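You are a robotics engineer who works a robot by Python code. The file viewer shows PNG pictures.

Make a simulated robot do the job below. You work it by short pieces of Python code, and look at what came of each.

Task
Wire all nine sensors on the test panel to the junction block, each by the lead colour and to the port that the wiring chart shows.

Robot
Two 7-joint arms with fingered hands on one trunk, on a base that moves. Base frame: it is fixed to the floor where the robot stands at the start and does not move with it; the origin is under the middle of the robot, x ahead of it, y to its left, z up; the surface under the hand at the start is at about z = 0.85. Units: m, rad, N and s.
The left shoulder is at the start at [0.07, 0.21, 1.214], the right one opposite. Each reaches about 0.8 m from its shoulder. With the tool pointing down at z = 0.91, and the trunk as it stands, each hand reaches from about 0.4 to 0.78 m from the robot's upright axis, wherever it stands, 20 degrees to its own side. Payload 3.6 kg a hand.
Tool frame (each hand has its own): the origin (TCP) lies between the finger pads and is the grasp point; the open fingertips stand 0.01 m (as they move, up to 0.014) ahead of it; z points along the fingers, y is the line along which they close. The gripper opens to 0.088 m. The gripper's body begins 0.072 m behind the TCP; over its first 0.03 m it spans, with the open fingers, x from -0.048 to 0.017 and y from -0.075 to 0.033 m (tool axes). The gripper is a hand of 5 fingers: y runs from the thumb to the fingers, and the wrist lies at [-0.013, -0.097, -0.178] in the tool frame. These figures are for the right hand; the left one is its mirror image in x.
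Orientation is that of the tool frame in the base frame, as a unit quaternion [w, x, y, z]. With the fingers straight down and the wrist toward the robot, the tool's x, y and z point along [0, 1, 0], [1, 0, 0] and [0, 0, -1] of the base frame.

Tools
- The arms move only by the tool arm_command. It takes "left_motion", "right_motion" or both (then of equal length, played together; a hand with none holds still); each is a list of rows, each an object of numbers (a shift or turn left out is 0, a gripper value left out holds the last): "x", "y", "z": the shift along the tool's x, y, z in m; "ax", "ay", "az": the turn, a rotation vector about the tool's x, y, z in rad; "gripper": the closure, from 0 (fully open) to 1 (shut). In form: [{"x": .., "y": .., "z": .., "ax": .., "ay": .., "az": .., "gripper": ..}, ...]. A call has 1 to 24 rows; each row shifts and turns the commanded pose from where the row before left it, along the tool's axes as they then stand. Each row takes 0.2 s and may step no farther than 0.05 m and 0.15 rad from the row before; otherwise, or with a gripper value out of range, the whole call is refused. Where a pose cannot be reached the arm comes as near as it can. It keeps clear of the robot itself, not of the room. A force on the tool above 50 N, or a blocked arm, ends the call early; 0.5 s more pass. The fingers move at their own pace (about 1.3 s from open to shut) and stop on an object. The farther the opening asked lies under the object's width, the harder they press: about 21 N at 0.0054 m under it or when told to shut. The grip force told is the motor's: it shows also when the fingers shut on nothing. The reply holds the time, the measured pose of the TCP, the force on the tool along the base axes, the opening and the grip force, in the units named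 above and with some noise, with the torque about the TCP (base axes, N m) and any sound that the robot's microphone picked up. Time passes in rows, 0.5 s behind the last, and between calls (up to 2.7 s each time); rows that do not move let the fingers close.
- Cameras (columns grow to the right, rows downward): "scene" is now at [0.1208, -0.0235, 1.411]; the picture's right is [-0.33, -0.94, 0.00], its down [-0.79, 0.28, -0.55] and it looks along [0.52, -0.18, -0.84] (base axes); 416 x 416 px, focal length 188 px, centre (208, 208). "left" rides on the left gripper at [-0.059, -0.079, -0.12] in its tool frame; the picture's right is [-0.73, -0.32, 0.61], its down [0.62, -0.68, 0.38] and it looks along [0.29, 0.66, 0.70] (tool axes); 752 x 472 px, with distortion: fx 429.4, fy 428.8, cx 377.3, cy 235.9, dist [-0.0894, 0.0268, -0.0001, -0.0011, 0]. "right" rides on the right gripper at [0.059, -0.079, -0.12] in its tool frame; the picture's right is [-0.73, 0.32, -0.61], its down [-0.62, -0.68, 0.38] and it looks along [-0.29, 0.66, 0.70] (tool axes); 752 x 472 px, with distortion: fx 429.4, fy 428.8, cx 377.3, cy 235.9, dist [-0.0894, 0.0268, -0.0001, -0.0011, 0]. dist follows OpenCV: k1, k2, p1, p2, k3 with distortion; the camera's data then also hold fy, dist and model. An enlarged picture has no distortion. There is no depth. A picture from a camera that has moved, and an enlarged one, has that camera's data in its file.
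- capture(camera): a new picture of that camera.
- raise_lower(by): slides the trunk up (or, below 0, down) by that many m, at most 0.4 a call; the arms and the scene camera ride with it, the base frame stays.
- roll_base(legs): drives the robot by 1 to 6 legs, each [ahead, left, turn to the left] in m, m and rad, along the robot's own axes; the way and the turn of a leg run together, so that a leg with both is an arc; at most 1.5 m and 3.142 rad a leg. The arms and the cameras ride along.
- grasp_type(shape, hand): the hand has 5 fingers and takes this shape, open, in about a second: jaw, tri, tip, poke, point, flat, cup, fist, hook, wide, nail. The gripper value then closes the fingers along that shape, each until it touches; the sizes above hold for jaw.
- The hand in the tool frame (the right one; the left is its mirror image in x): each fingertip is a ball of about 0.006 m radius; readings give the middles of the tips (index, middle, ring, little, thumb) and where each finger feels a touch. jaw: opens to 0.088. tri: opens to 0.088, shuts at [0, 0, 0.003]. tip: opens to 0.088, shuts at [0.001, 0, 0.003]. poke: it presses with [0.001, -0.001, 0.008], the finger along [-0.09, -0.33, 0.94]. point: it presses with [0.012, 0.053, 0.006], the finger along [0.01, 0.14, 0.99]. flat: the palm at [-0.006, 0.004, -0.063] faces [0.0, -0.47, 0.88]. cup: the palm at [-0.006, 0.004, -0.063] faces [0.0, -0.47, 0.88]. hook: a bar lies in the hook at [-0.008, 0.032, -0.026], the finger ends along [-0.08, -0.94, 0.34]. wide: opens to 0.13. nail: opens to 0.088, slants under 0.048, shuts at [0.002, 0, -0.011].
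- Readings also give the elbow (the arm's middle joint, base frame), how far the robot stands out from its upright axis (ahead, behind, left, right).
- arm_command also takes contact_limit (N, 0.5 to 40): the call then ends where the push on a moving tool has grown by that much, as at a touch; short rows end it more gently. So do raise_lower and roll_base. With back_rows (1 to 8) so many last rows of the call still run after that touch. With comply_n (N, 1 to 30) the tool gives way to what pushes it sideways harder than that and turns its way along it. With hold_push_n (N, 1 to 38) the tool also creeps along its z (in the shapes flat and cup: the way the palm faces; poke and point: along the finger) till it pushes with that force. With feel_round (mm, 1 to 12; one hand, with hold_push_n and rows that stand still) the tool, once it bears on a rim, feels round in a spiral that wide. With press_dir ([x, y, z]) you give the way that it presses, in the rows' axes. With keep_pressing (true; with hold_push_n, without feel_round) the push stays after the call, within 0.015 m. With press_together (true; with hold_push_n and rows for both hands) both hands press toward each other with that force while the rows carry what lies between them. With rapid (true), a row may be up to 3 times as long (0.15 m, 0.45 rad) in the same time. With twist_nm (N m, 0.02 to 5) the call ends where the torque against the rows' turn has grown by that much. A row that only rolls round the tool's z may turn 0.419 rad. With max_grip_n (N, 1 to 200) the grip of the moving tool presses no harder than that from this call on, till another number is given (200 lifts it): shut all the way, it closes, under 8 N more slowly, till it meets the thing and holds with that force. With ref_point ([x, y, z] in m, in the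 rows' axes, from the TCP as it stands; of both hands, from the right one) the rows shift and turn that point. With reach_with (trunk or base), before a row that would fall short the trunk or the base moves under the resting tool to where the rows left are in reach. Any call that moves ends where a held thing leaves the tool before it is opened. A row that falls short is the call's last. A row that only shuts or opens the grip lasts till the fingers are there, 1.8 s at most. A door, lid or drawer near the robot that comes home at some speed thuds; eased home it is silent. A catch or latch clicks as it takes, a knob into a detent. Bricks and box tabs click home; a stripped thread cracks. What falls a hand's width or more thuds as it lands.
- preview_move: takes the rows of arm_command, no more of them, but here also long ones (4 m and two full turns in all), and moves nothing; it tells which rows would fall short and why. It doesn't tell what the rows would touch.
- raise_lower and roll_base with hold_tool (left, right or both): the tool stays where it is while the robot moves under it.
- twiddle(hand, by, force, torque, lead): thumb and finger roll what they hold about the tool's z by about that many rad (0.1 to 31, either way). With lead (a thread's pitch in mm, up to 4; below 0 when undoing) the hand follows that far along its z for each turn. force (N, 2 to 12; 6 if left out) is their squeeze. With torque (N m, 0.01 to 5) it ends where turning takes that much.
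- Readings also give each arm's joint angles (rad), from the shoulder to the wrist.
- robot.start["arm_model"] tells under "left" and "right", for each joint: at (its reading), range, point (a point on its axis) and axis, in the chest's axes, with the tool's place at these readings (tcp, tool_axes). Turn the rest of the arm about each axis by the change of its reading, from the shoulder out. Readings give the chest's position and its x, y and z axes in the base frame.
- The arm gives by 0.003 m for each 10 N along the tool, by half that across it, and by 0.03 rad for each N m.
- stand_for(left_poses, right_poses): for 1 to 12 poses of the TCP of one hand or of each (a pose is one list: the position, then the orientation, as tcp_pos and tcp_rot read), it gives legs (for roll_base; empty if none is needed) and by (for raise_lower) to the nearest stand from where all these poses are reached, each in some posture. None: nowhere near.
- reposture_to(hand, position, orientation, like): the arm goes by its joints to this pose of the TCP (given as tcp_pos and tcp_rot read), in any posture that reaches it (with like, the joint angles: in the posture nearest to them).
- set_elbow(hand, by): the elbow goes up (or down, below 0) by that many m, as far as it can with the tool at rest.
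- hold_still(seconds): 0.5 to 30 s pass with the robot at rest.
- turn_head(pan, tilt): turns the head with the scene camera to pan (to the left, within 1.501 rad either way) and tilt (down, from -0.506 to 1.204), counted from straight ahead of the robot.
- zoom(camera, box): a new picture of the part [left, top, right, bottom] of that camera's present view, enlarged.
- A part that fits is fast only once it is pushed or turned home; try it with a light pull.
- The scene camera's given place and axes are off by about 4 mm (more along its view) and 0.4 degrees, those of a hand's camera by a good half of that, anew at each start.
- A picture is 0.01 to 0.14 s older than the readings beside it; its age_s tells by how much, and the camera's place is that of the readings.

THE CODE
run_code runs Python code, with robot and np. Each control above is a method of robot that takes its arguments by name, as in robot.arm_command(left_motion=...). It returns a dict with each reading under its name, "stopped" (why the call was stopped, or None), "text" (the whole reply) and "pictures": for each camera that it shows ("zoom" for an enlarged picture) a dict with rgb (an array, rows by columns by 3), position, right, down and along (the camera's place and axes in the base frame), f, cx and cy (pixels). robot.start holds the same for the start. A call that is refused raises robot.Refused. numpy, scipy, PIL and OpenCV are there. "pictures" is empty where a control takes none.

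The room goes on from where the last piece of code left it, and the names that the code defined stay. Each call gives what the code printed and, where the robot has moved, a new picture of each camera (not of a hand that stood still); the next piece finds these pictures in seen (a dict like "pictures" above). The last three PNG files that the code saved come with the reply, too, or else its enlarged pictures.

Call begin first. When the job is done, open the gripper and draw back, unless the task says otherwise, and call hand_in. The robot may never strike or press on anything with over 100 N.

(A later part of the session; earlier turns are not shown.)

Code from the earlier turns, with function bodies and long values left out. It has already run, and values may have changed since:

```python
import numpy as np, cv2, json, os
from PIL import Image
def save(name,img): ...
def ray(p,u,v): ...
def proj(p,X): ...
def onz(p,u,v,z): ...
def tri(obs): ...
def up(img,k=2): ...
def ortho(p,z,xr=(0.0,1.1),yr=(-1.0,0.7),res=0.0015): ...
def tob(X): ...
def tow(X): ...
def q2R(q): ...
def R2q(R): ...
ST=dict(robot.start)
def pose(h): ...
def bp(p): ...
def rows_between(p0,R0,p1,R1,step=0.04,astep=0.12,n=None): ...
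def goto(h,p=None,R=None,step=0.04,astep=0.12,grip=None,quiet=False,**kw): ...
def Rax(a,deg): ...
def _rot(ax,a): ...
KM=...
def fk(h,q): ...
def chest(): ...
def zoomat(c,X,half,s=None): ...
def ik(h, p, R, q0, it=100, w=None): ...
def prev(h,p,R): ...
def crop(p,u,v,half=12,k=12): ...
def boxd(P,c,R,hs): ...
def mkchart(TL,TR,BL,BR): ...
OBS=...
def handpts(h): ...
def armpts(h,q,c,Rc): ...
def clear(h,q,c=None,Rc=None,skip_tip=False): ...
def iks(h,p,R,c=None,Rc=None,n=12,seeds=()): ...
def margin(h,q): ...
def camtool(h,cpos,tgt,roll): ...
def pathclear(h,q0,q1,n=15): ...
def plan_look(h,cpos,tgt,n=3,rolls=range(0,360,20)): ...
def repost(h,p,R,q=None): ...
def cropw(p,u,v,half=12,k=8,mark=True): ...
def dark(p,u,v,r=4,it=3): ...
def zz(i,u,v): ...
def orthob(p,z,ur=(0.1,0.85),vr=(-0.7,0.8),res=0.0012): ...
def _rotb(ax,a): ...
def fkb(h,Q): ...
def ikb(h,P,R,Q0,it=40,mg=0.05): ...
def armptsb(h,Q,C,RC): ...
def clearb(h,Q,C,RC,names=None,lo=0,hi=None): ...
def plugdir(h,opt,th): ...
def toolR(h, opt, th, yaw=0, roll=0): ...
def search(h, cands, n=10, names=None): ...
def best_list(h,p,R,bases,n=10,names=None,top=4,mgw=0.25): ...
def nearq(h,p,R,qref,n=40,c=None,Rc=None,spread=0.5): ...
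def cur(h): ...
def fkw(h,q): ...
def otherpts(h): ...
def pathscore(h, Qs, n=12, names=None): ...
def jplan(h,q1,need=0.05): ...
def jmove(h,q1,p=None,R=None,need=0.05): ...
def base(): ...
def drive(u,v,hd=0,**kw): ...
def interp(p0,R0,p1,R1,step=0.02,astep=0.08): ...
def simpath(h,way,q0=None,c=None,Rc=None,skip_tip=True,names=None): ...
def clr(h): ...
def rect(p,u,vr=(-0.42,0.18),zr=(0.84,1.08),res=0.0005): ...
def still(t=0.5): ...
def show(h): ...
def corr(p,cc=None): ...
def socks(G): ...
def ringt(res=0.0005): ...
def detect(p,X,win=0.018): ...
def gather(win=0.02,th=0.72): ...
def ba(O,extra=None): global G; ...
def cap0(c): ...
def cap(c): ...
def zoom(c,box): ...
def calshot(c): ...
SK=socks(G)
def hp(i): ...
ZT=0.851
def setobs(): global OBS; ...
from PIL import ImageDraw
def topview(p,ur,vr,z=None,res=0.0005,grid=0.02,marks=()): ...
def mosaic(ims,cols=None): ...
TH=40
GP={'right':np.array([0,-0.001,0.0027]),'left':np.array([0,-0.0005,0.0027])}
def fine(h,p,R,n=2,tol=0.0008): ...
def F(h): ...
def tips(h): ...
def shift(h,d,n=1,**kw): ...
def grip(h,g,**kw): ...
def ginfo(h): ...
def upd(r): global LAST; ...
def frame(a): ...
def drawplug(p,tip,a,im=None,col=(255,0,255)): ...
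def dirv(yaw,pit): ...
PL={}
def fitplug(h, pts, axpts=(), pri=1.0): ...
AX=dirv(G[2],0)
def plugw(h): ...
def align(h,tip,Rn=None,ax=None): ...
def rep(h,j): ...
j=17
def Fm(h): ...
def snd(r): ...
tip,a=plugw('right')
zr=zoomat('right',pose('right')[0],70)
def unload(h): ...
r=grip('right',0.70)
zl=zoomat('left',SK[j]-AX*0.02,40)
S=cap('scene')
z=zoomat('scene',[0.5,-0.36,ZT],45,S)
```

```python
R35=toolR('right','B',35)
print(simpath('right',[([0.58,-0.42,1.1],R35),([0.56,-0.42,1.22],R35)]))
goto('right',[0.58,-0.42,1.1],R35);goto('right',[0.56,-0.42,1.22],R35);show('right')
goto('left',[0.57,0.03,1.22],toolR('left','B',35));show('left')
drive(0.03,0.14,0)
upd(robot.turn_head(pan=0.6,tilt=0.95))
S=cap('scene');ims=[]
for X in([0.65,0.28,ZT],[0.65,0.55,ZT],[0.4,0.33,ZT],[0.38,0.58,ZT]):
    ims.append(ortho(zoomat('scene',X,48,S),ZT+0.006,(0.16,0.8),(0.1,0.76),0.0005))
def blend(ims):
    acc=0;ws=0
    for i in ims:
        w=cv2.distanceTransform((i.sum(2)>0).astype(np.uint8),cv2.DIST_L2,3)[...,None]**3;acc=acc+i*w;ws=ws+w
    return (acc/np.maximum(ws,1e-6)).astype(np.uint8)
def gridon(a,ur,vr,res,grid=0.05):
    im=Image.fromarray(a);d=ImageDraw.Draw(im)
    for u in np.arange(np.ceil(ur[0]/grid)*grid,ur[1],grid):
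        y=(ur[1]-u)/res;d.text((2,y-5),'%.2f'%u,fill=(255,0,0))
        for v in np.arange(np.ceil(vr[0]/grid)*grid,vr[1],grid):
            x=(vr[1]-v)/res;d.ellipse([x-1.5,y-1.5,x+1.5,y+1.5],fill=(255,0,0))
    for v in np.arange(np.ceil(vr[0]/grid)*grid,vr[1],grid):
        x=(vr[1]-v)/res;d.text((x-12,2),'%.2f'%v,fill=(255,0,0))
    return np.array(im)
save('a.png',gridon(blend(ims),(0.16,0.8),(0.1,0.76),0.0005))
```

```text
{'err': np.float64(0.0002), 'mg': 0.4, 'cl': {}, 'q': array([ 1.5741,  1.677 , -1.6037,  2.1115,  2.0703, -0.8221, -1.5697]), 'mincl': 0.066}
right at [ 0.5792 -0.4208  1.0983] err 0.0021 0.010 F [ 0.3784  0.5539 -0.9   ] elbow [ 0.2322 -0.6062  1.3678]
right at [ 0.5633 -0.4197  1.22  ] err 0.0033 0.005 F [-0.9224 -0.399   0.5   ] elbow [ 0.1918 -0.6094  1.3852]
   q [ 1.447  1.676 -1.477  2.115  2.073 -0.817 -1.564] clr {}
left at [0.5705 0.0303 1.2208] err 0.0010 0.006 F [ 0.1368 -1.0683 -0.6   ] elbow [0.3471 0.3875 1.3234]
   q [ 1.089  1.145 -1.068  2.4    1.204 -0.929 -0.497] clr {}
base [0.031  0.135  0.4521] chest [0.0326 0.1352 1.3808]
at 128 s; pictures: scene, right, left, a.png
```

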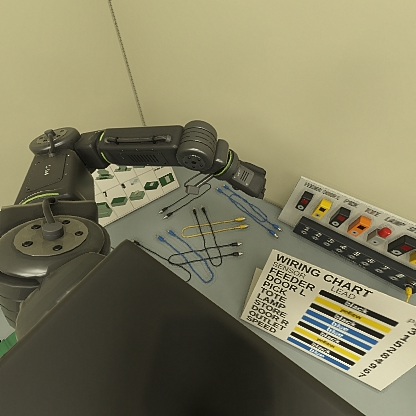

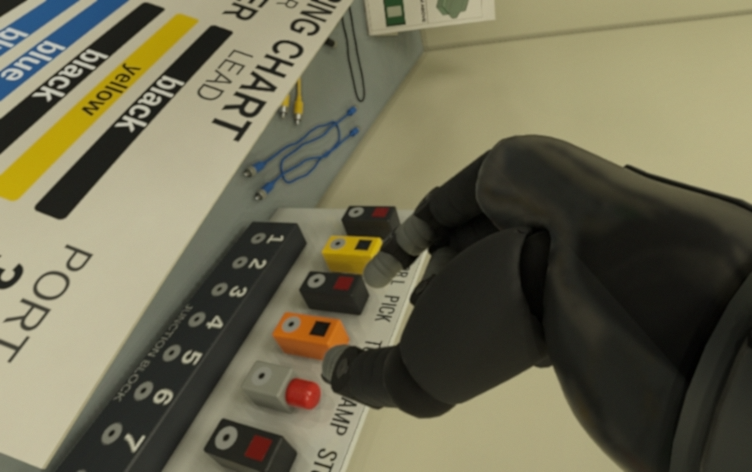

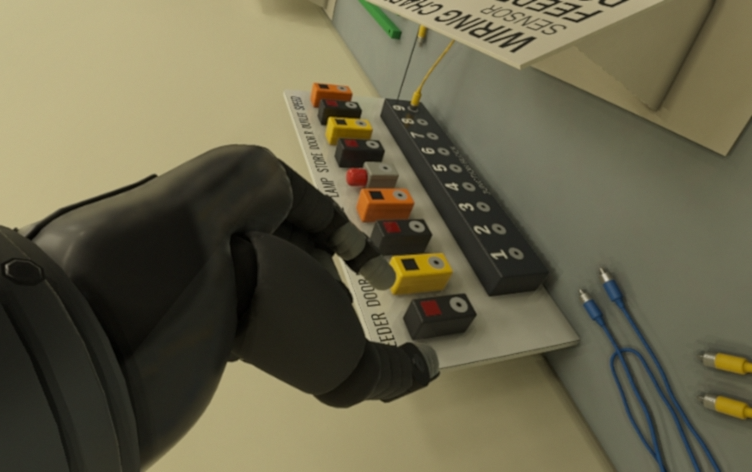

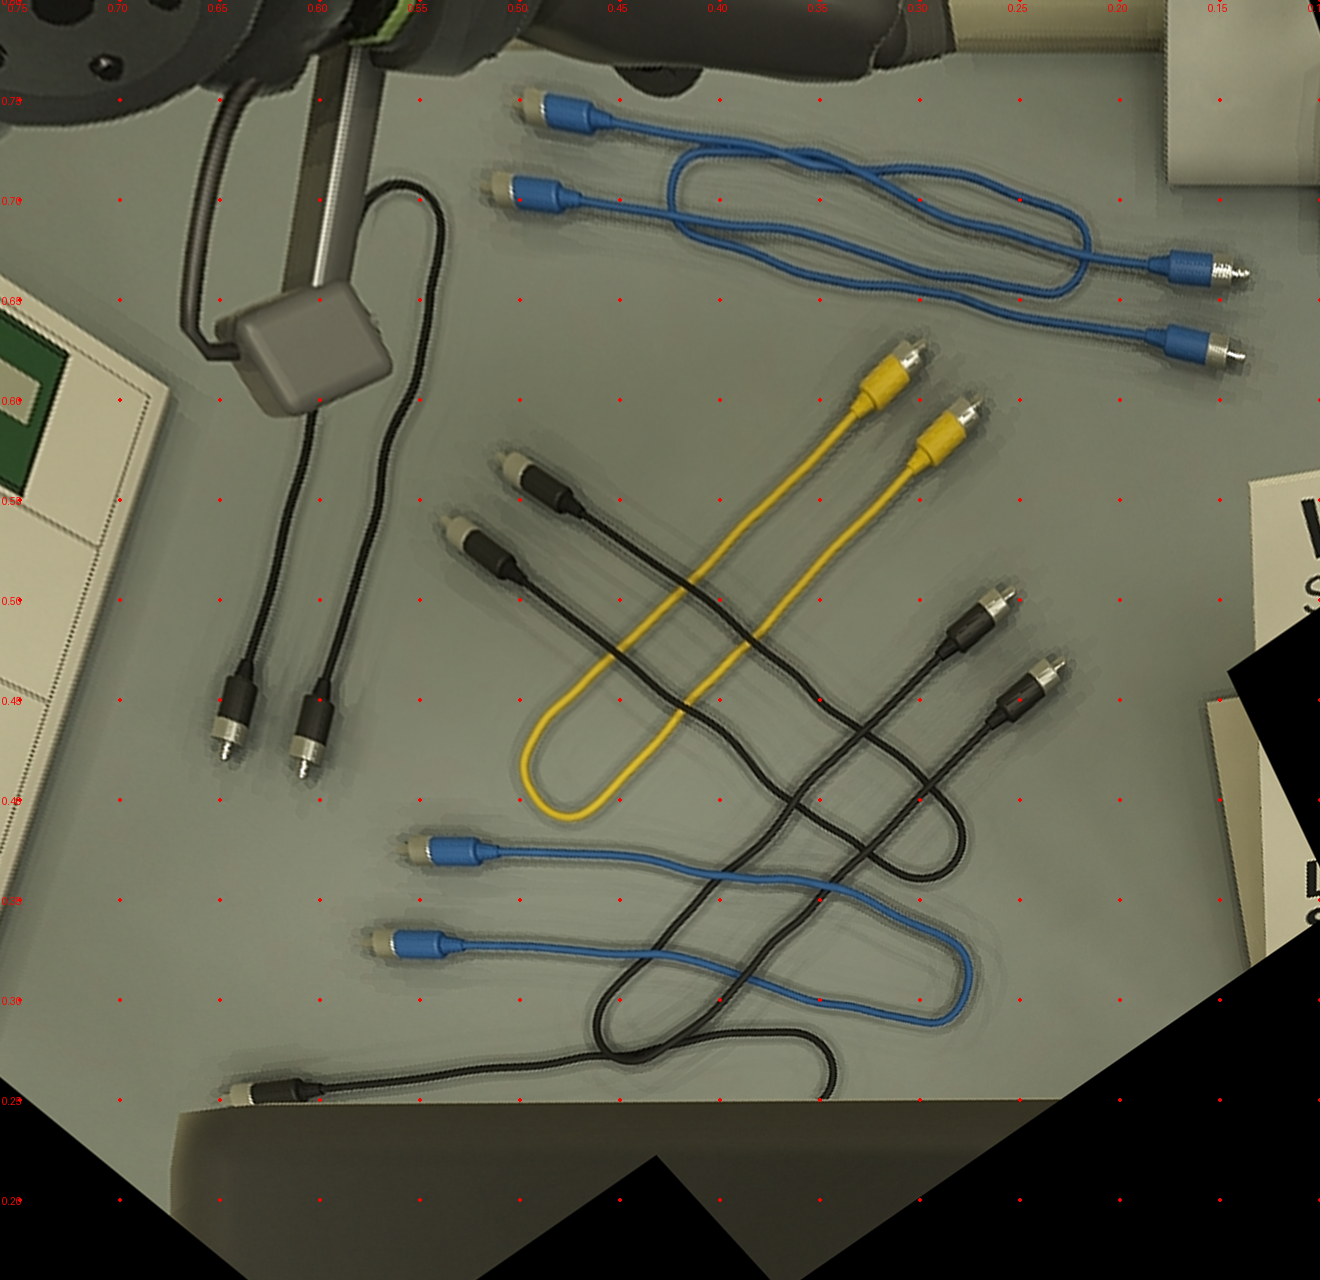

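```python
z=zoomat('scene',[0.69,0.32,ZT],35,S);save('a.png',topview(z,(0.62,0.77),(0.15,0.5),z=ZT+0.003,res=0.0003,grid=0.05))
BASES=[(bu,bv,hd,cz) for (bu,bv,hd) in[(0.15,0.14,0),(0.05,0.14,0),(-0.05,0.14,0),(0.15,0,0),(0.05,0,0),(0.15,-0.12,0),(0.11,0.12,25),(0.0,0.1,25),(0.11,-0.05,25),(0.11,0.12,-25),(0.11,-0.05,-25),(0,0.1,50),(0,0.1,-30)] for cz in(1.39,1.28,1.18)]
NM=['chart','wall','mailer','panel','sens','block']
plugs=dict(B1a=(0.742,0.476,80),B1b=(0.703,0.492,84),B2a=(0.665,0.164,-95),B2b=(0.627,0.166,-100),Ya=(0.609,0.317,-45),K1b=(0.441,0.603,168),K2a=(0.556,0.487,52),K3a=(0.486,0.275,-47),B3a=(0.375,0.533,89),K4a=(0.254,0.622,93))
for k,(u,v,yw) in plugs.items():
    L=best_list('left',[u,v,ZT+0.01],toolR('left','B',40,yw),BASES,n=14,names=NM,top=2)
    print(k,[(l[0],np.round(l[1],2),l[2],l[3]) for l in L])
B2=[(bu,bv,hd,cz) for (bu,bv,hd) in[(0.16,-0.13,0),(0.16,-0.05,0),(0.14,-0.11,-12),(0.12,-0.1,-25),(0.12,-0.03,-25),(0.09,-0.1,-40)] for cz in(1.39,1.33,1.27)]
for pj in(5,6,7,8):
  for roll in(0,-15):
    L=best_list('left',SK[8+pj]-[0.025,0,0],toolR('left','B',40,0,roll),B2,n=30,names=['chart'],top=2)
    print('port',pj,roll,[(l[0],np.round(l[1],2),l[2],l[3]) for l in L])
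```

```text
B1a [((0, 0.1, -30, 1.28), array([ 0.39,  0.46,  0.64,  0.95, -0.27, -0.68, -0.48]), -0.002, 0.73), ((0.05, 0.14, 0, 1.28), array([ 1.03,  0.4 , -1.43,  0.7 ,  0.25, -0.75,  0.56]), -0.002, 0.66)]
B1b [((0.05, 0, 0, 1.28), array([ 0.84,  0.6 , -0.92,  0.68,  0.18, -0.59,  0.22]), 0.034, 0.65), ((0, 0.1, -30, 1.39), array([ 0.8 ,  0.78, -2.2 ,  0.39,  0.56, -0.36,  1.43]), 0.034, 0.36)]
B2a []
B2b [((0.11, 0.12, -25, 1.28), array([ 1.34,  0.71, -2.28,  0.98, -0.35,  1.36, -0.25]), -0.015, 0.05), ((0.11, 0.12, -25, 1.18), array([ 1.68,  0.84, -2.42,  1.29, -0.34,  1.36, -0.11]), -0.015, 0.05)]
Ya [((0.11, 0.12, -25, 1.39), array([ 0.13,  1.03, -0.82,  1.06, -0.64,  0.98,  0.02]), 0.122, 0.44), ((0.11, 0.12, -25, 1.18), array([ 0.66,  1.66, -1.32,  1.77, -0.41,  0.84,  0.27]), 0.086, 0.58)]
K1b [((0.11, -0.05, -25, 1.39), array([ 0.02,  0.71,  0.91,  0.4 ,  2.52,  1.01, -2.26]), 0.058, 0.35), ((0.15, 0, 0, 1.39), array([ 0.77,  0.08,  1.77,  0.9 ,  1.04,  0.68, -2.45]), 0.058, 0.49)]
K2a [((0.15, 0.14, 0, 1.39), array([-0.32,  0.63, -0.28,  1.65, -0.25, -0.39, -0.  ]), 0.113, 0.83), ((0.15, 0.14, 0, 1.28), array([-0.46,  0.62,  0.  ,  2.06,  0.15, -0.68, -0.43]), 0.121, 0.45)]
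K3a [((0.15, 0.14, 0, 1.39), array([ 0.88,  0.84, -1.97,  1.52, -0.42,  0.48, -0.02]), 0.112, 0.59), ((0.05, 0.14, 0, 1.39), array([ 0.43,  0.58, -0.9 ,  1.12, -1.32,  1.07,  0.4 ]), 0.138, 0.34)]
B3a [((0.15, 0.14, 0, 1.39), array([-0.79,  0.31,  0.02,  1.89,  2.31,  0.67, -2.56]), 0.153, 0.36), ((0.05, 0.14, 0, 1.39), array([-0.48,  0.15,  0.12,  1.77, -0.62, -0.66,  0.13]), 0.153, 0.55)]
K4a [((0.05, 0, 0, 1.28), array([-0.18, -0.01,  1.27,  1.83,  0.63, -0.96, -1.52]), 0.063, 0.39), ((0.15, -0.12, 0, 1.28), array([ 0.55,  1.65, -2.24,  1.33,  2.03,  0.84, -0.53]), 0.063, 0.32)]
port 5 0 [((0.12, -0.03, -25, 1.27), array([ 1.43,  0.76, -2.18,  1.94, -0.05, -0.73,  0.83]), 0.063, 0.39), ((0.12, -0.03, -25, 1.33), array([ 1.27,  0.69, -2.16,  1.77, -0.21, -0.69,  0.94]), 0.061, 0.41)]
port 5 -15 [((0.12, -0.03, -25, 1.33), array([ 1.23,  0.73, -2.22,  1.73, -0.74, -0.7 ,  1.49]), 0.069, 0.35), ((0.12, -0.03, -25, 1.27), array([ 1.39,  0.81, -2.25,  1.92,  2.57,  0.7 , -1.79]), 0.068, 0.29)]
port 6 0 [((0.12, -0.03, -25, 1.27), array([ 1.51,  0.57, -2.25,  1.85,  0.01, -0.76,  0.94]), 0.057, 0.31), ((0.12, -0.1, -25, 1.27), array([ 1.47,  0.82, -2.24,  1.98, -0.11, -0.71,  0.87]), 0.055, 0.32)]
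port 6 -15 [((0.12, -0.03, -25, 1.33), array([ 1.26,  0.58, -2.24,  1.65, -0.63, -0.73,  1.48]), 0.064, 0.33), ((0.09, -0.1, -40, 1.33), array([ 1.17,  1.12, -2.23,  1.82, -0.94, -0.74,  1.65]), 0.058, 0.33)]
port 7 0 [((0.12, -0.1, -25, 1.27), array([ 1.3 ,  0.75, -1.99,  1.9 ,  0.04, -0.75,  0.65]), 0.05, 0.58), ((0.12, -0.03, -25, 1.27), array([ 1.31,  0.53, -1.97,  1.73,  0.14, -0.78,  0.65]), 0.05, 0.6)]
port 7 -15 [((0.09, -0.1, -40, 1.27), array([ 1.28,  1.14, -2.14,  1.97, -0.62, -0.69,  1.35]), 0.057, 0.43), ((0.12, -0.03, -25, 1.33), array([ 1.22,  0.48, -2.15,  1.55, -0.53, -0.71,  1.39]), 0.057, 0.41)]
port 8 0 [((0.12, -0.1, -25, 1.27), array([ 1.29,  0.61, -1.95,  1.8 ,  0.11, -0.78,  0.63]), 0.045, 0.61), ((0.09, -0.1, -40, 1.27), array([ 1.36,  0.95, -2.07,  1.92, -0.  , -0.77,  0.81]), 0.044, 0.49)]
port 8 -15 [((0.12, -0.1, -25, 1.33), array([ 1.27,  0.51, -2.25,  1.61, -0.58, -0.75,  1.49]), 0.049, 0.31), ((0.14, -0.11, -12, 1.27), array([ 1.36,  0.36, -2.15,  1.69, -0.37, -0.65,  1.23]), 0.047, 0.41)]
at 128 s; pictures: a.png
```

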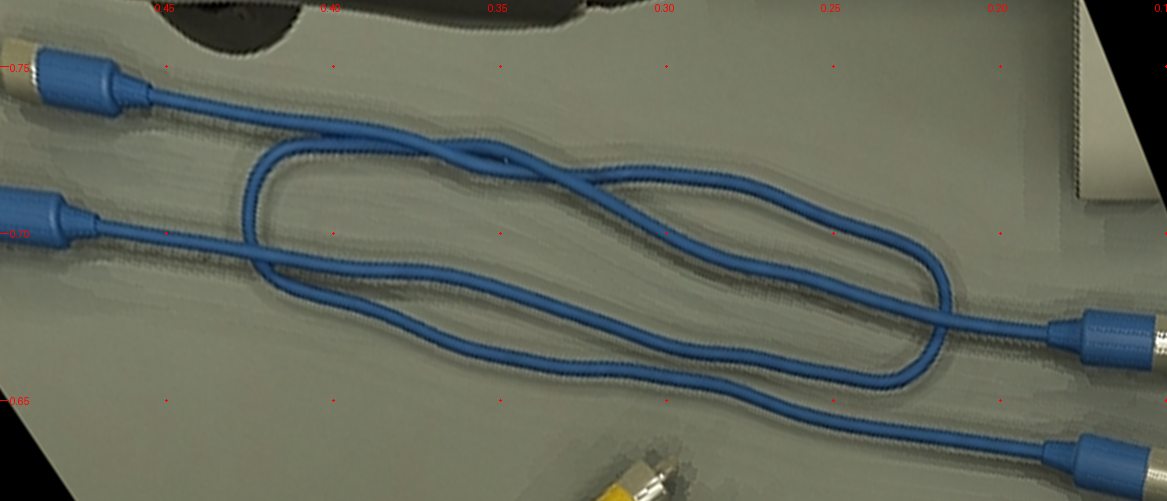

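```python
OBS['roller']=(np.array([0.55,-1.35,0.98]),np.eye(3),np.array([0.22,0.3,0.16]))
def bodyclear(b0,b1,n=12):
    out={}
    for h in('left','right'):
        B=np.array(b0)+(np.array(b1)-np.array(b0))*np.linspace(0,1,n)[:,None]
        C=B[:,[0,1,3]];RC=np.array([Rax('z',a) for a in B[:,2]]);P,rad,_=armptsb(h,np.tile(cur(h),(n,1)),C,RC)
        out[h]=min((round(float((boxd(P,*o)-rad).min()),3),k) for k,o in OBS.items())
    return out
def stand(u,v,hd,cz=None,need=0.04,**kw):
    b=base();z0=chest()[0][2];cz=z0 if cz is None else cz;zt=max(z0,cz)
    mid=[b[0],b[1],hd,zt] if abs(hd)<=abs(b[2]) else [u,v,b[2],zt]
    seq=[[*b,z0],[*b,zt],mid,[u,v,hd,zt],[u,v,hd,cz]]
    cl=[bodyclear(seq[i],seq[i+1]) for i in range(4)];m=min(c[h] for c in cl for h in c)
    if m[0]<need: raise RuntimeError('stand: %s'%cl)
    if cz>z0+0.004: upd(robot.raise_lower(by=float(min(cz-z0,ST['trunk travel left (down, up)'][1]-0.002))))
    drive(u,v,hd,**kw)
    if cz<z0-0.004: upd(robot.raise_lower(by=float(cz-chest()[0][2])))
    print('stand',base(),chest()[0][2],'clear',m)
def planway(h,way,bases,n=16,names=None,top=3,qref=None,mgw=0.2):
    names=names or ['chart','wall','mailer','panel','sens','block']
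    cs=[(np.array(way[0][0]),way[0][1])+tuple(b) for b in bases]
    Q,ok,d,mg=search(h,cs,n,names);idx=np.argwhere(ok&(d>0.005))
    if len(idx)==0: return []
    Q=Q[idx[:,0],idx[:,1]];bi=idx[:,0];N=len(Q);Q0=Q.copy()
    C=np.array([[bases[i][0],bases[i][1],bases[i][3]] for i in bi]);RC=np.array([Rax('z',bases[i][2]) for i in bi])
    m=KM[h]['rng'];dmin=d[idx[:,0],idx[:,1]];mgm=mg[idx[:,0],idx[:,1]];good=np.ones(N,bool);jump=np.zeros(N)
    for (p0,R0),(p1,R1) in zip(way[:-1],way[1:]):
        for p,R in interp(np.array(p0,float),R0,np.array(p1,float),R1,0.03,0.15):
            Qn,E=ikb(h,np.einsum('nji,nj->ni',RC,p-C),RC.transpose(0,2,1)@R,Q,it=10,mg=0.02)
            jump=np.maximum(jump,np.abs(Qn-Q).max(1));Q=Qn
            dd,ds=clearb(h,Q,C,RC,names);good&=(E<2e-3)&(ds>0);dmin=np.minimum(dmin,dd);mgm=np.minimum(mgm,np.minimum(Q-m[:,0],m[:,1]-Q).min(1))
    sc=np.minimum(dmin,0.06)+mgw*np.minimum(mgm,0.35)-0.05*np.maximum(jump-0.3,0)
    if qref is not None: sc=sc-0.012*np.linalg.norm(Q0-qref,axis=1)
    sc[~good]=-9;out=[];seenb=set()
    for i in np.argsort(-sc):
        if sc[i]<-5 or len(out)>=top: break
        if bi[i] in seenb: continue
        seenb.add(bi[i]);out.append(dict(base=bases[bi[i]],q=Q0[i],qe=Q[i],d=round(float(dmin[i]),3),mg=round(float(mgm[i]),2),jump=round(float(jump[i]),2)))
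    return out
def pr(L):
    for l in L: print(l['base'],np.round(l['q'],2),'->',np.round(l['qe'],2),'d',l['d'],'mg',l['mg'],'jump',l['jump'])
QL=np.array([1.1,0.6,-1.7,1.6,0.3,-0.5,0.2])
def LB(yaw=0,th=TH,roll=0): return toolR('left','B',th,yaw,roll)
def RBt(yaw=0,th=TH,roll=0): return toolR('right','B',th,yaw,roll)
pk=np.array([0.703,0.490,ZT+0.009])
way=[(pk+[-0.02,0,0.07],LB(84)),(pk,LB(84)),(pk+[-0.03,0,0.07],LB(84)),([0.56,0.55,1.1],LB(60)),([0.55,0.5,1.3],LB(20)),([0.58,0.3,1.25],LB(0))]
BS=[(bu,bv,hd,cz) for (bu,bv,hd) in[(0.15,0.14,0),(0.1,0.14,0),(0.15,0.05,0),(0.11,0.12,-25),(0.12,-0.03,-25)] for cz in(1.39,1.33,1.27)]
pr(planway('left',way,BS,qref=QL))
c,Rc=chest();tp=c+Rc@np.array([0.45,-0.45,-0.05]);print(simpath('right',[(tp,toolR('right','B',35,0))]),simpath('right',[(tp,toolR('right','B',20,20))]))
```

```text
(0.1, 0.14, 0, 1.39) [ 0.89  0.7  -1.53  1.25  0.09 -1.03  0.91] -> [ 1.19  1.2  -1.13  2.24  1.36 -0.82 -0.75] d 0.034 mg 0.24 jump 0.28
(0.1, 0.14, 0, 1.33) [ 0.64  0.72 -0.99  1.46  0.01 -1.17  0.54] -> [-0.48  2.19  0.51  2.22  1.96 -0.3  -0.92] d 0.034 mg 0.23 jump 0.32
(0.15, 0.05, 0, 1.33) [ 1.15  1.05 -1.85  1.59  0.17 -0.98  1.  ] -> [ 1.18  1.57 -0.94  2.29  1.87 -0.85 -1.12] d 0.034 mg 0.22 jump 0.36
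{'err': np.float64(0.0), 'mg': 0.08, 'cl': {}, 'q': array([ 1.6082,  1.6132, -1.2847,  1.6146,  2.244 , -1.3365, -1.7383]), 'mincl': 0.142} {'err': np.float64(0.0606), 'mg': 0.03, 'cl': {}, 'q': array([ 2.6083,  1.3199, -2.5356,  1.4656,  2.4532, -1.3837, -1.9575]), 'mincl': 0.142}
at 128 s; pictures: none, as the robot has not moved
```

```python
OBS['mailer']=mkchart([0.255,0.93,1.12],[0.647,0.815,1.12],[0.215,0.79,ZT],[0.607,0.675,ZT])
OBS['mailer2']=(np.array([0.45,1.0,0.98]),np.eye(3),np.array([0.25,0.15,0.14]))
p,R=pose('right');print(simpath('right',[(p+[0,-0.08,0.08],R)]));goto('right',p+[0,-0.08,0.08],R);show('right')
stand(0.10,0.14,0,1.385)
def sgo(h,way,need=0.02,step=0.04,astep=0.12,**kw):
    for p,R in way:
        s=simpath(h,[(p,R)],names=[k for k in OBS if k not in('bench','plate','side')])
        if s['err']>0.004 or s['mincl']<need: raise RuntimeError('sgo %s %s'%(p,s))
        r=goto(h,p,R,step=step,astep=astep,**kw)
        if r['stopped']: raise RuntimeError(r['stopped'])
    show(h)
sgo('left',[([0.58,0.42,1.15],LB(30)),(pk+[-0.02,0,0.08],LB(84))])
still()
def plugview(h,c,half=90,w=0.055,res=0.00025):
    z=zoomat(h,c,half);return topview(z,(c[0]-w,c[0]+w),(c[1]-w,c[1]+w),res=res,grid=0.01)
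save('a.png',plugview('left',pk))
```

```text
{'err': np.float64(0.0), 'mg': 0.23, 'cl': {}, 'q': array([ 1.5671,  1.6937, -1.3338,  1.8467,  2.241 , -1.1844, -1.6852]), 'mincl': 0.143}
right at [ 0.4659 -0.265   1.3007] err 0.0005 0.005 F [-0.2819  0.3009  0.4   ] elbow [ 0.0913 -0.3794  1.3901]
   q [ 1.545  1.702 -1.312  1.854  2.248 -1.18  -1.688] clr {}
base [0.1    0.1436 0.6813] chest [0.0989 0.1411 1.3876]
stand [0.1    0.1436 0.6813] 1.3876 clear (0.144, 'chart')
left at [0.5832 0.4206 1.1484] err 0.0036 0.004 F [-0.2819  0.3009 -0.1   ] elbow [0.2314 0.649  1.3375]
left at [0.6811 0.4904 0.9415] err 0.0025 0.004 F [-0.1162 -0.408   0.2   ] elbow [0.328  0.5209 1.1858]
   q [ 0.618  0.665 -1.035  1.34  -0.066 -1.079  0.614] clr {'wall': (0.055, 18)}
at 137 s; pictures: scene, right, left, a.png
```

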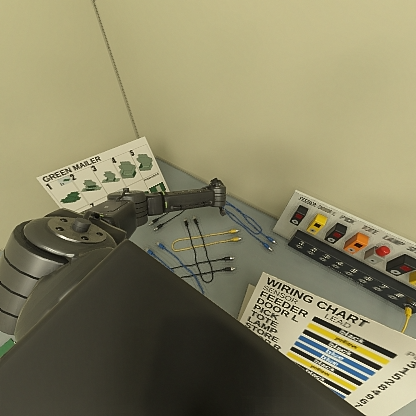

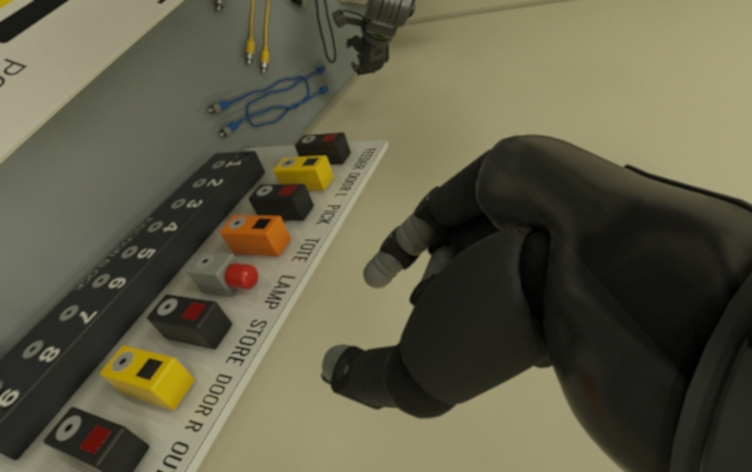

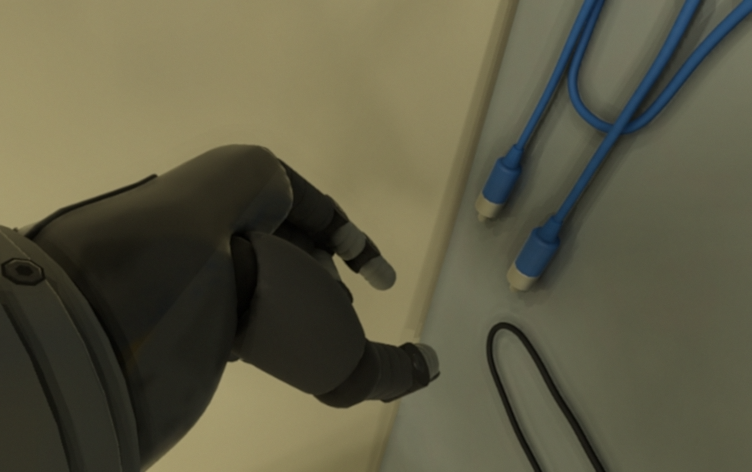

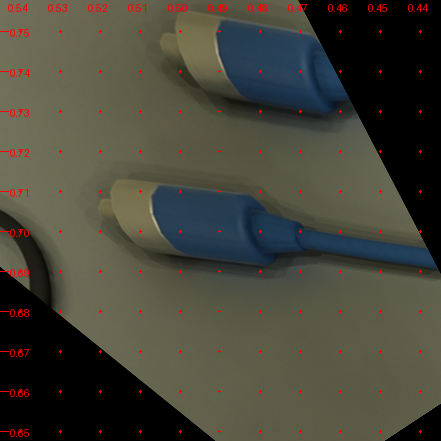

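```python
def pickpose(h,tip,tail,th=TH,opt='B',back=0.032):
    tip=np.array(tip,float);d=tip-np.array(tail);yaw=np.degrees(np.arctan2(d[1],d[0]));d/=np.linalg.norm(d)
    R=toolR(h,opt,th,yaw);g=np.r_[tip-d*back,ZT+0.0078];return g-R@GP[h],R,yaw
def pick(h,tip,tail,th=TH,opt='B',back=0.032,lift=0.04,dz=0.0,opening=0.69):
    p,R,yaw=pickpose(h,tip,tail,th,opt,back);p=p+[0,0,dz]
    if abs(ST[h+'_width']-0.088*(1-opening))>0.004: grip(h,opening)
    s=simpath(h,[(p+[0,0,0.025],R),(p,R)],names=[k for k in OBS if k not in('bench','plate','side')])
    if s['err']>0.004 or s['mincl']<0.008: raise RuntimeError('pick %s'%s)
    goto(h,p+[0,0,0.025],R,step=0.025,quiet=True);fine(h,p+[0,0,0.02],R,3,0.001)
    p0=pose(h)[0];r=shift(h,p-p0,n=8,contact_limit=3)
    still();tz=tips(h)[[0,4]];print('tips',tz.ravel(),'F',Fm(h))
    low=tz[:,2].min()
    if low>ZT+0.012+dz: raise RuntimeError('stopped high')
    if Fm(h)[2]>1.0 or low<ZT+0.0062: shift(h,[0,0,0.001])
    r=upd(robot.arm_command(**{h+'_motion':[{'gripper':1.0},{},{}]}));ginfo(h)
    r=shift(h,[0,0,lift],n=max(2,int(lift/0.008)));ginfo(h);print('tips',tips(h)[[0,4]].ravel())
    PL[h]=(GP[h]+plugdir(h,opt,th)*back,plugdir(h,opt,th))
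def ownview(h,half=70): return zoomat(h,pose(h)[0],half)
pick('left',(0.706,0.5205),(0.6985,0.470))
z=ownview('left');save('a.png',drawplug(z,*plugw('left')))
```

```text
tips [0.7207 0.4876 0.8577 0.6809 0.4927 0.8584] F [-0.19   -0.4605 -0.06  ]
w 0.0064 gf 20.5 idx [-0.0011, 0.0086, 0.0028] th [0.0005, -0.011, 0.002] [('left_touch', [[-0.0012, 0.0059, 0.0023], None, None, None, [0.0001, -0.007, 0.0031]])]
w 0.0063 gf 21.3 idx [-0.0011, 0.0086, 0.0028] th [0.0005, -0.011, 0.002] [('left_touch', [[-0.0015, 0.0064, 0.0043], None, None, None, [-0.0004, -0.0069, 0.0039]])]
tips [0.7089 0.4844 0.8974 0.6896 0.488  0.899 ]
at 146 s; pictures: scene, left, a.png
```

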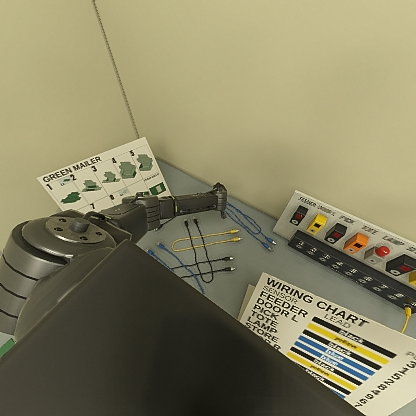

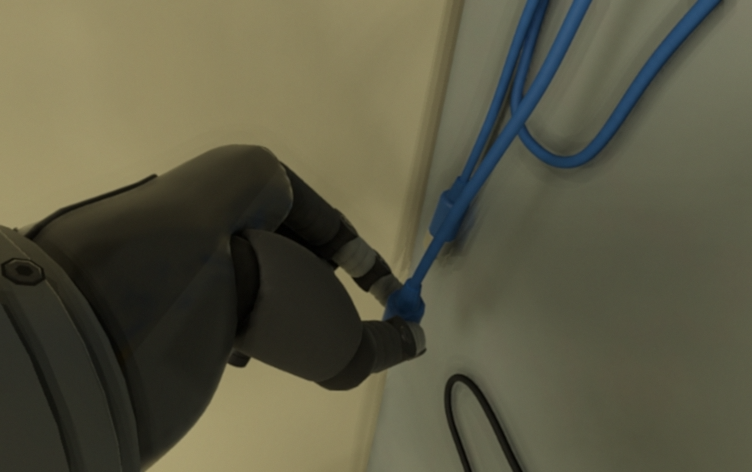

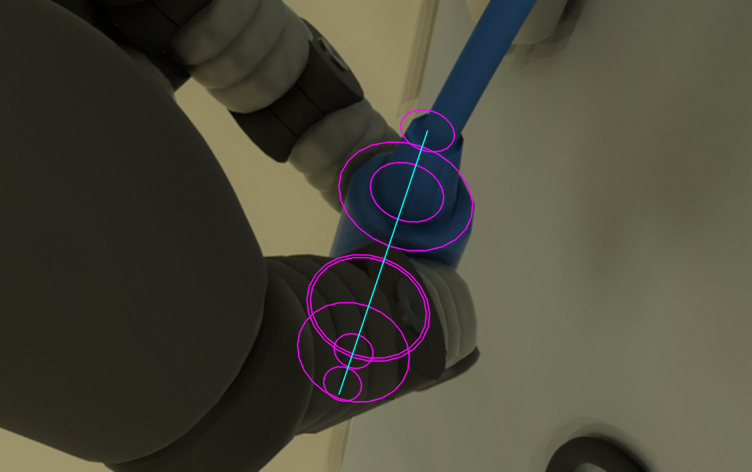

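```python
def benchmap(ur=(0.2,0.8),vr=(0.1,0.76),res=0.0007,half=50,step=0.24):
    S=cap('scene');ims=[]
    nu=max(1,int(np.ceil((ur[1]-ur[0])/step-0.3)));nv=max(1,int(np.ceil((vr[1]-vr[0])/step-0.3)))
    ims.append(None)
    for u in ur[0]+(np.arange(nu)+0.5)*(ur[1]-ur[0])/nu:
        for v in vr[0]+(np.arange(nv)+0.5)*(vr[1]-vr[0])/nv:
            ims.append(ortho(zoomat('scene',[u,v,ZT],half,S),ZT+0.006,ur,vr,res))
    return gridon(blend(ims[1:]),ur,vr,res)
sgo('left',[([0.62,0.53,0.98],LB(75)),([0.55,0.56,1.12],LB(60))],step=0.025);ginfo('left');still()
z=zoomat('right',[0.66,0.35,0.9],90);save('a.png',z['rgb']);save('b.png',benchmap((0.4,0.8),(0.1,0.65)))
```

```text
left at [0.6217 0.5327 0.9801] err 0.0032 0.006 F [-1.0098 -0.4476 -0.6   ] elbow [0.2658 0.5997 1.2314]
left at [0.5503 0.5589 1.1209] err 0.0015 0.002 F [-0.563  -0.4278  0.3   ] elbow [0.1877 0.6593 1.3833]
   q [ 0.487  1.604 -0.956  2.215  0.283 -0.773  0.517] clr {}
w 0.0063 gf 20.7 idx [-0.0011, 0.0077, 0.0034] th [-0.0013, -0.0105, 0.0018] [('left_touch', [[-0.0018, 0.0058, 0.0027], None, None, None, [-0.0014, -0.0067, 0.0033]])]
at 150 s; pictures: scene, left, a.png, b.png
```

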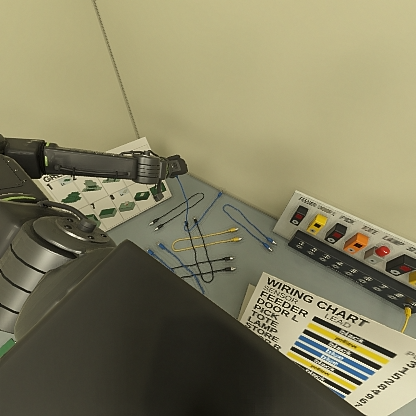

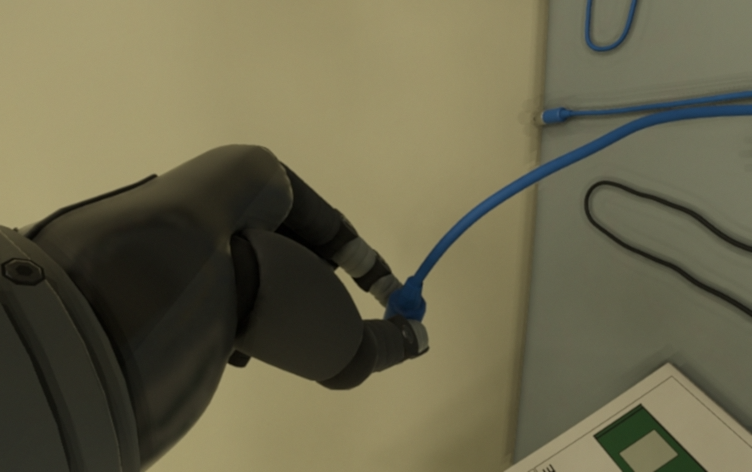

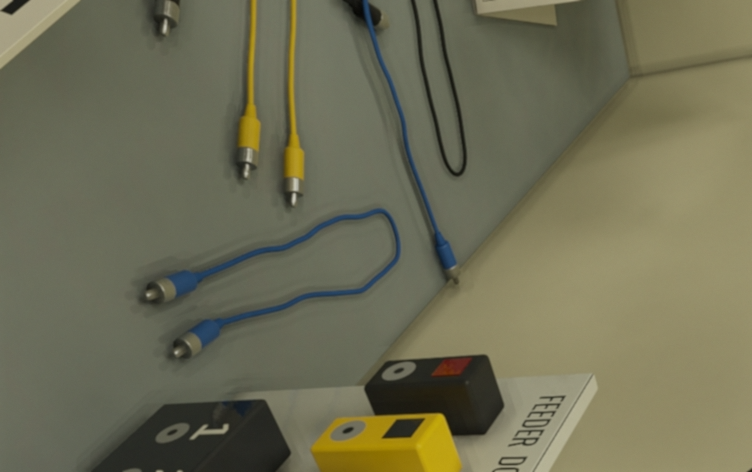

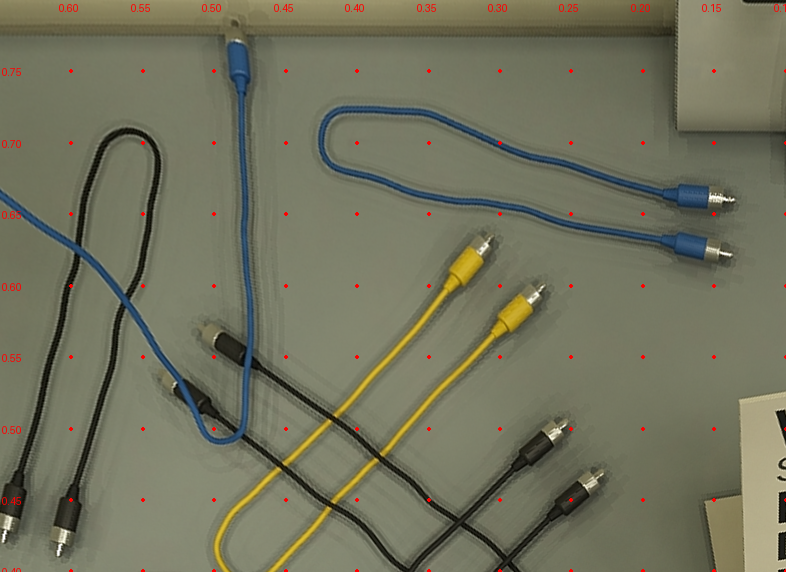

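```python
STG=np.array([0.61,0.2,1.0])
sgo('left',[([0.57,0.42,1.1],LB(20)),(STG,LB(0))],step=0.025);ginfo('left')
def simdrive(h,b1,q0=None,p=None,R=None):
    b0=np.r_[base(),chest()[0][2]];q=cur(h) if q0 is None else q0
    if p is None: p,R=pose(h)
    cl=9;em=0
    for t in np.linspace(0,1,15):
        b=b0+(np.array(b1)-b0)*t;c=b[[0,1,3]];Rc=Rax('z',b[2]);q,e=ik(h,Rc.T@(p-c),Rc.T@R,q,it=20);em=max(em,e)
        d,ds=clearb(h,q[None],c[None],Rc[None],['chart','wall','mailer','panel','sens','block']);cl=min(cl,d[0])
    return q,round(float(cl),3),round(em,4),c,Rc
for b in[(0.12,-0.04,-25,1.33),(0.12,-0.04,-25,1.28),(0.15,-0.08,-10,1.3)]:
    q,cl,em,c,Rc=simdrive('left',b);print(b,q,cl,em)
    for roll in(0,-12):
        print('  p7',roll,simpath('left',[([0.615,-0.215,0.99],LB(0,TH,roll)),([0.615,-0.215,0.906],LB(0,TH,roll)),([0.652,-0.215,0.906],LB(0,TH,roll))],q,c,Rc,names=['chart']))
    print('  SP',simpath('left',[([0.625,-0.37,1.04],LB(0)),([0.655,-0.37,1.026],LB(0))],q,c,Rc,names=['chart']))
```

```text
left at [0.5695 0.421  1.0999] err 0.0011 0.004 F [ 0.9224  0.399  -0.5   ] elbow [0.2203 0.649  1.3322]
left at [0.6088 0.1992 0.9978] err 0.0026 0.004 F [-0.9908  0.1352  0.    ] elbow [0.3379 0.5294 1.2033]
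   q [ 0.714  0.705 -1.269  1.806  0.625 -0.553 -0.611] clr {}
w 0.0063 gf 21.4 idx [-0.0011, 0.0077, 0.0034] th [0.0001, -0.0113, 0.0022] [('left_touch', [[-0.0014, 0.0061, 0.003], None, None, None, [-0.0012, -0.0074, 0.002]])]
(0.12, -0.04, -25, 1.33) [ 0.6763  1.8445 -1.6034  2.1071 -1.9274 -0.2161  2.2055] 0.073 0.0002
  p7 0 {'err': np.float64(0.0002), 'mg': 0.24, 'cl': {'chart': -0.01}, 'q': array([ 0.7094,  0.5255, -1.3035,  1.5818,  0.0895, -0.7126,  0.0581]), 'mincl': -0.01}
  p7 -12 {'err': np.float64(0.0002), 'mg': 0.26, 'cl': {'chart': -0.001}, 'q': array([ 0.7079,  0.5901, -1.3786,  1.5764, -0.2231, -0.5133,  0.4794]), 'mincl': -0.001}
  SP {'err': np.float64(0.0002), 'mg': 0.21, 'cl': {'chart': -0.001}, 'q': array([ 0.9455,  0.0927, -1.1771,  1.3036,  0.2862, -0.9525, -0.1591]), 'mincl': -0.001}
(0.12, -0.04, -25, 1.28) [ 0.9061  1.978  -1.6527  2.2042  0.179   0.1056  0.1316] 0.073 0.0002
  p7 0 {'err': np.float64(0.0), 'mg': 0.13, 'cl': {'chart': 0.001}, 'q': array([ 0.9842,  0.6005, -1.5615,  1.7242,  0.1702, -0.7948,  0.264 ]), 'mincl': 0.001}
  p7 -12 {'err': np.float64(0.0002), 'mg': 0.15, 'cl': {'chart': 0.006}, 'q': array([ 1.0238,  0.6584, -1.6948,  1.7318, -0.1749, -0.637 ,  0.716 ]), 'mincl': 0.006}
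  SP {'err': np.float64(0.0001), 'mg': 0.11, 'cl': {'chart': -0.001}, 'q': array([ 1.1776,  0.1567, -1.3798,  1.3855,  0.4641, -0.991 ,  0.0083]), 'mincl': -0.001}
(0.15, -0.08, -10, 1.3) [ 0.9395  1.7022 -1.5716  2.1046  2.308  -0.1863 -2.082 ] 0.073 0.0002
  p7 0 {'err': np.float64(0.0002), 'mg': 0.23, 'cl': {'chart': -0.041}, 'q': array([ 0.7502,  0.3669, -1.3492,  1.6342,  0.2121, -0.7592, -0.1558]), 'mincl': -0.041}
  p7 -12 {'err': np.float64(0.0002), 'mg': 0.25, 'cl': {'chart': -0.036}, 'q': array([ 0.6349,  0.416 , -1.2563,  1.6345,  0.1099, -0.5251, -0.075 ]), 'mincl': -0.036}
  SP {'err': np.float64(0.0002), 'mg': 0.2, 'cl': {'chart': -0.001}, 'q': array([ 1.0127, -0.0945, -1.3057,  1.3291,  0.3714, -0.9805, -0.1918]), 'mincl': -0.001}
at 155 s; pictures: scene, left
```

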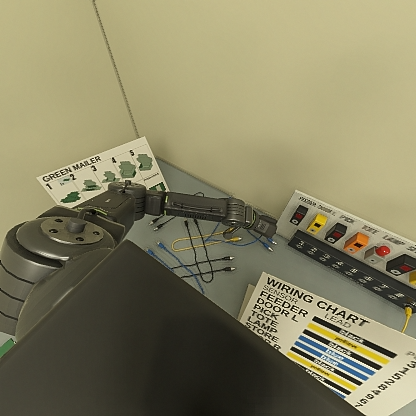

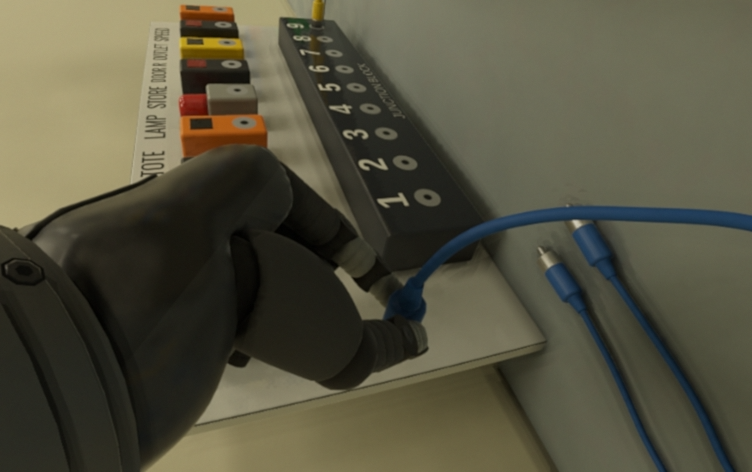

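```python
B3=[(0.12,-0.04,-25,cz) for cz in(1.39,1.33,1.27)]+[(0.15,-0.09,-8,cz) for cz in(1.33,1.27)]
for roll in(-20,0,20):
    way=[([0.652,-0.215,0.906],LB(0,TH,roll)),([0.63,-0.215,0.906],LB(0,TH,roll)),([0.63,-0.215,0.97],LB(0,TH,roll)),([0.63,0.0,0.98],LB(0,TH,roll))]
    print('p7',roll);pr(planway('left',way,B3,n=40,names=['chart'],top=2))
for roll in(-30,-15,0,15,30):
    way=[([0.655,-0.37,1.026],LB(0,TH,roll)),([0.632,-0.37,1.026],LB(0,TH,roll)),([0.63,-0.37,1.1],LB(0,TH,roll))]
    print('SP',roll,'wrist',LB(0,TH,roll)@[0.013,-0.097,-0.178]);pr(planway('left',way,B3,n=40,names=['chart'],top=2))
```

```text
p7 -20
(0.12, -0.04, -25, 1.39) [ 0.75  0.51 -1.62  1.3   2.14  0.46 -1.72] -> [ 0.64  1.22 -1.58  1.88  1.76  0.45 -1.4 ] d 0.023 mg 0.37 jump 0.15
(0.12, -0.04, -25, 1.27) [ 1.31  0.61 -2.12  1.74 -0.53 -0.72  1.38] -> [ 1.49  1.44 -2.22  2.22 -0.89 -0.38  1.42] d 0.034 mg 0.29 jump 0.12
p7 0
(0.15, -0.09, -8, 1.33) [ 1.23  0.26 -2.08  1.54 -0.01 -0.62  0.72] -> [ 1.47  0.99 -2.22  2.1  -0.15 -0.45  0.61] d 0.016 mg 0.34 jump 0.09
(0.12, -0.04, -25, 1.33) [ 0.83  0.54 -1.48  1.58  0.06 -0.7   0.23] -> [ 0.75  1.31 -1.45  2.18  0.04 -0.54  0.29] d 0.016 mg 0.34 jump 0.09
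p7 20
(0.12, -0.04, -25, 1.39) [ 0.94  0.32 -1.68  1.28  0.3  -0.85  0.05] -> [ 0.95  1.08 -1.71  2.05  0.2  -0.86  0.08] d 0.006 mg 0.36 jump 0.09
(0.15, -0.09, -8, 1.33) [ 1.19  0.14 -1.94  1.45  0.47 -0.87  0.1 ] -> [ 1.4   0.89 -2.04  2.13  0.4  -0.83  0.02] d 0.006 mg 0.38 jump 0.09
SP -30 wrist [-0.1045  0.1564  0.0768]
(0.12, -0.04, -25, 1.33) [ 1.37  0.22 -2.06  1.41 -0.43 -0.71  1.54] -> [ 1.55  0.26 -2.05  1.64 -0.2  -0.81  1.4 ] d 0.002 mg 0.5 jump 0.07
(0.12, -0.04, -25, 1.39) [ 0.94  0.23 -1.57  1.22 -0.67 -0.49  1.23] -> [ 1.1   0.31 -1.63  1.52 -0.35 -0.68  1.02] d 0.002 mg 0.63 jump 0.11
SP -15 wrist [-0.1045  0.1311  0.1147]
(0.12, -0.04, -25, 1.39) [ 0.85  0.16 -1.29  1.23 -0.03 -0.57  0.27] -> [ 0.93  0.22 -1.28  1.5   0.09 -0.81  0.22] d 0.004 mg 0.57 jump 0.08
(0.15, -0.09, -8, 1.33) [ 1.27 -0.01 -1.83  1.37  0.11 -0.61  0.69] -> [ 1.43  0.02 -1.79  1.58  0.28 -0.76  0.65] d 0.004 mg 0.39 jump 0.08
SP 0 wrist [-0.1045  0.097   0.1447]
(0.12, -0.04, -25, 1.27) [ 1.43  0.17 -1.7   1.4   0.61 -0.88  0.26] -> [ 1.55  0.18 -1.63  1.53  0.73 -1.03  0.24] d 0.016 mg 0.39 jump 0.07
(0.12, -0.04, -25, 1.33) [ 1.32  0.13 -1.75  1.3   0.49 -0.8   0.32] -> [ 1.45  0.17 -1.69  1.49  0.6  -0.96  0.31] d 0.016 mg 0.45 jump 0.07
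SP 15 wrist [-0.1045  0.0562  0.1649]
(0.12, -0.04, -25, 1.33) [ 1.48 -0.04 -1.94  1.12  0.89 -0.86  0.11] -> [ 1.63  0.   -1.87  1.31  0.97 -1.01  0.13] d 0.033 mg 0.37 jump 0.08
(0.12, -0.04, -25, 1.27) [ 1.75 -0.07 -2.13  1.21  1.16 -0.78  0.18] -> [ 1.9  -0.04 -2.05  1.34  1.27 -0.89  0.15] d 0.033 mg 0.32 jump 0.09
SP 30 wrist [-0.1045  0.0116  0.1738]
(0.12, -0.04, -25, 1.27) [ 1.6  -0.18 -1.93  0.93  1.22 -1.09 -0.24] -> [ 1.75 -0.15 -1.85  1.07  1.29 -1.22 -0.21] d 0.053 mg 0.19 jump 0.09
(0.12, -0.04, -25, 1.33) [ 1.37 -0.2  -1.75  0.82  0.94 -1.11 -0.29] -> [ 1.51 -0.14 -1.69  1.04  0.99 -1.28 -0.22] d 0.053 mg 0.14 jump 0.11
at 155 s; pictures: none, as the robot has not moved
```

```python
z=zoomat('right',[0.6,0.3,0.9],110);save('a.png',z['rgb']);save('b.png',benchmap((0.3,0.8),(0.1,0.65)))
zr=zoomat('right',pose('left')[0]+[0,0,0.03],45);zs_=zoomat('scene',pose('left')[0]+[0,0,0.03],35);save('c.png',mosaic([zr['rgb'],zs_['rgb']]))
for roll in(-30,-20):
    way=[([0.652,-0.2605,0.906],LB(0,TH,roll)),([0.632,-0.2605,0.906],LB(0,TH,roll)),([0.632,-0.2605,0.96],LB(0,TH,roll)),([0.632,0.0,0.97],LB(0,TH,roll))]
    print('p8',roll);pr(planway('left',way,B3,n=60,names=['chart'],top=3,mgw=0.1))
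```

```text
p8 -30
(0.12, -0.04, -25, 1.33) [ 1.    0.45 -1.92  1.37  2.16  0.67 -1.42] -> [ 1.05  1.28 -2.03  1.95  1.6   0.64 -1.08] d 0.041 mg 0.48 jump 0.13
(0.12, -0.04, -25, 1.27) [ 1.2   0.51 -2.04  1.59 -0.76 -0.74  1.62] -> [ 1.31  1.42 -2.15  2.12 -1.43 -0.52  1.98] d 0.03 mg 0.39 jump 0.17
(0.15, -0.09, -8, 1.33) [ 1.04  0.24 -2.03  1.32  2.06  0.6  -1.34] -> [ 1.24  1.05 -2.17  1.87  1.44  0.56 -0.92] d 0.026 mg 0.39 jump 0.14
p8 -20
(0.12, -0.04, -25, 1.33) [ 1.1   0.43 -1.99  1.43 -0.63 -0.64  1.42] -> [ 1.14  1.3  -2.06  2.03 -1.2  -0.5   1.68] d 0.032 mg 0.48 jump 0.15
(0.15, -0.09, -8, 1.33) [ 1.1   0.22 -2.04  1.39 -0.69 -0.54  1.4 ] -> [ 1.14  1.1  -1.97  1.95 -1.35 -0.31  1.77] d 0.028 mg 0.46 jump 0.21
(0.12, -0.04, -25, 1.27) [ 1.2   0.52 -1.94  1.63 -0.42 -0.67  1.21] -> [ 1.22  1.44 -1.97  2.19 -0.92 -0.37  1.42] d 0.031 mg 0.32 jump 0.15
at 155 s; pictures: a.png, b.png, c.png
```

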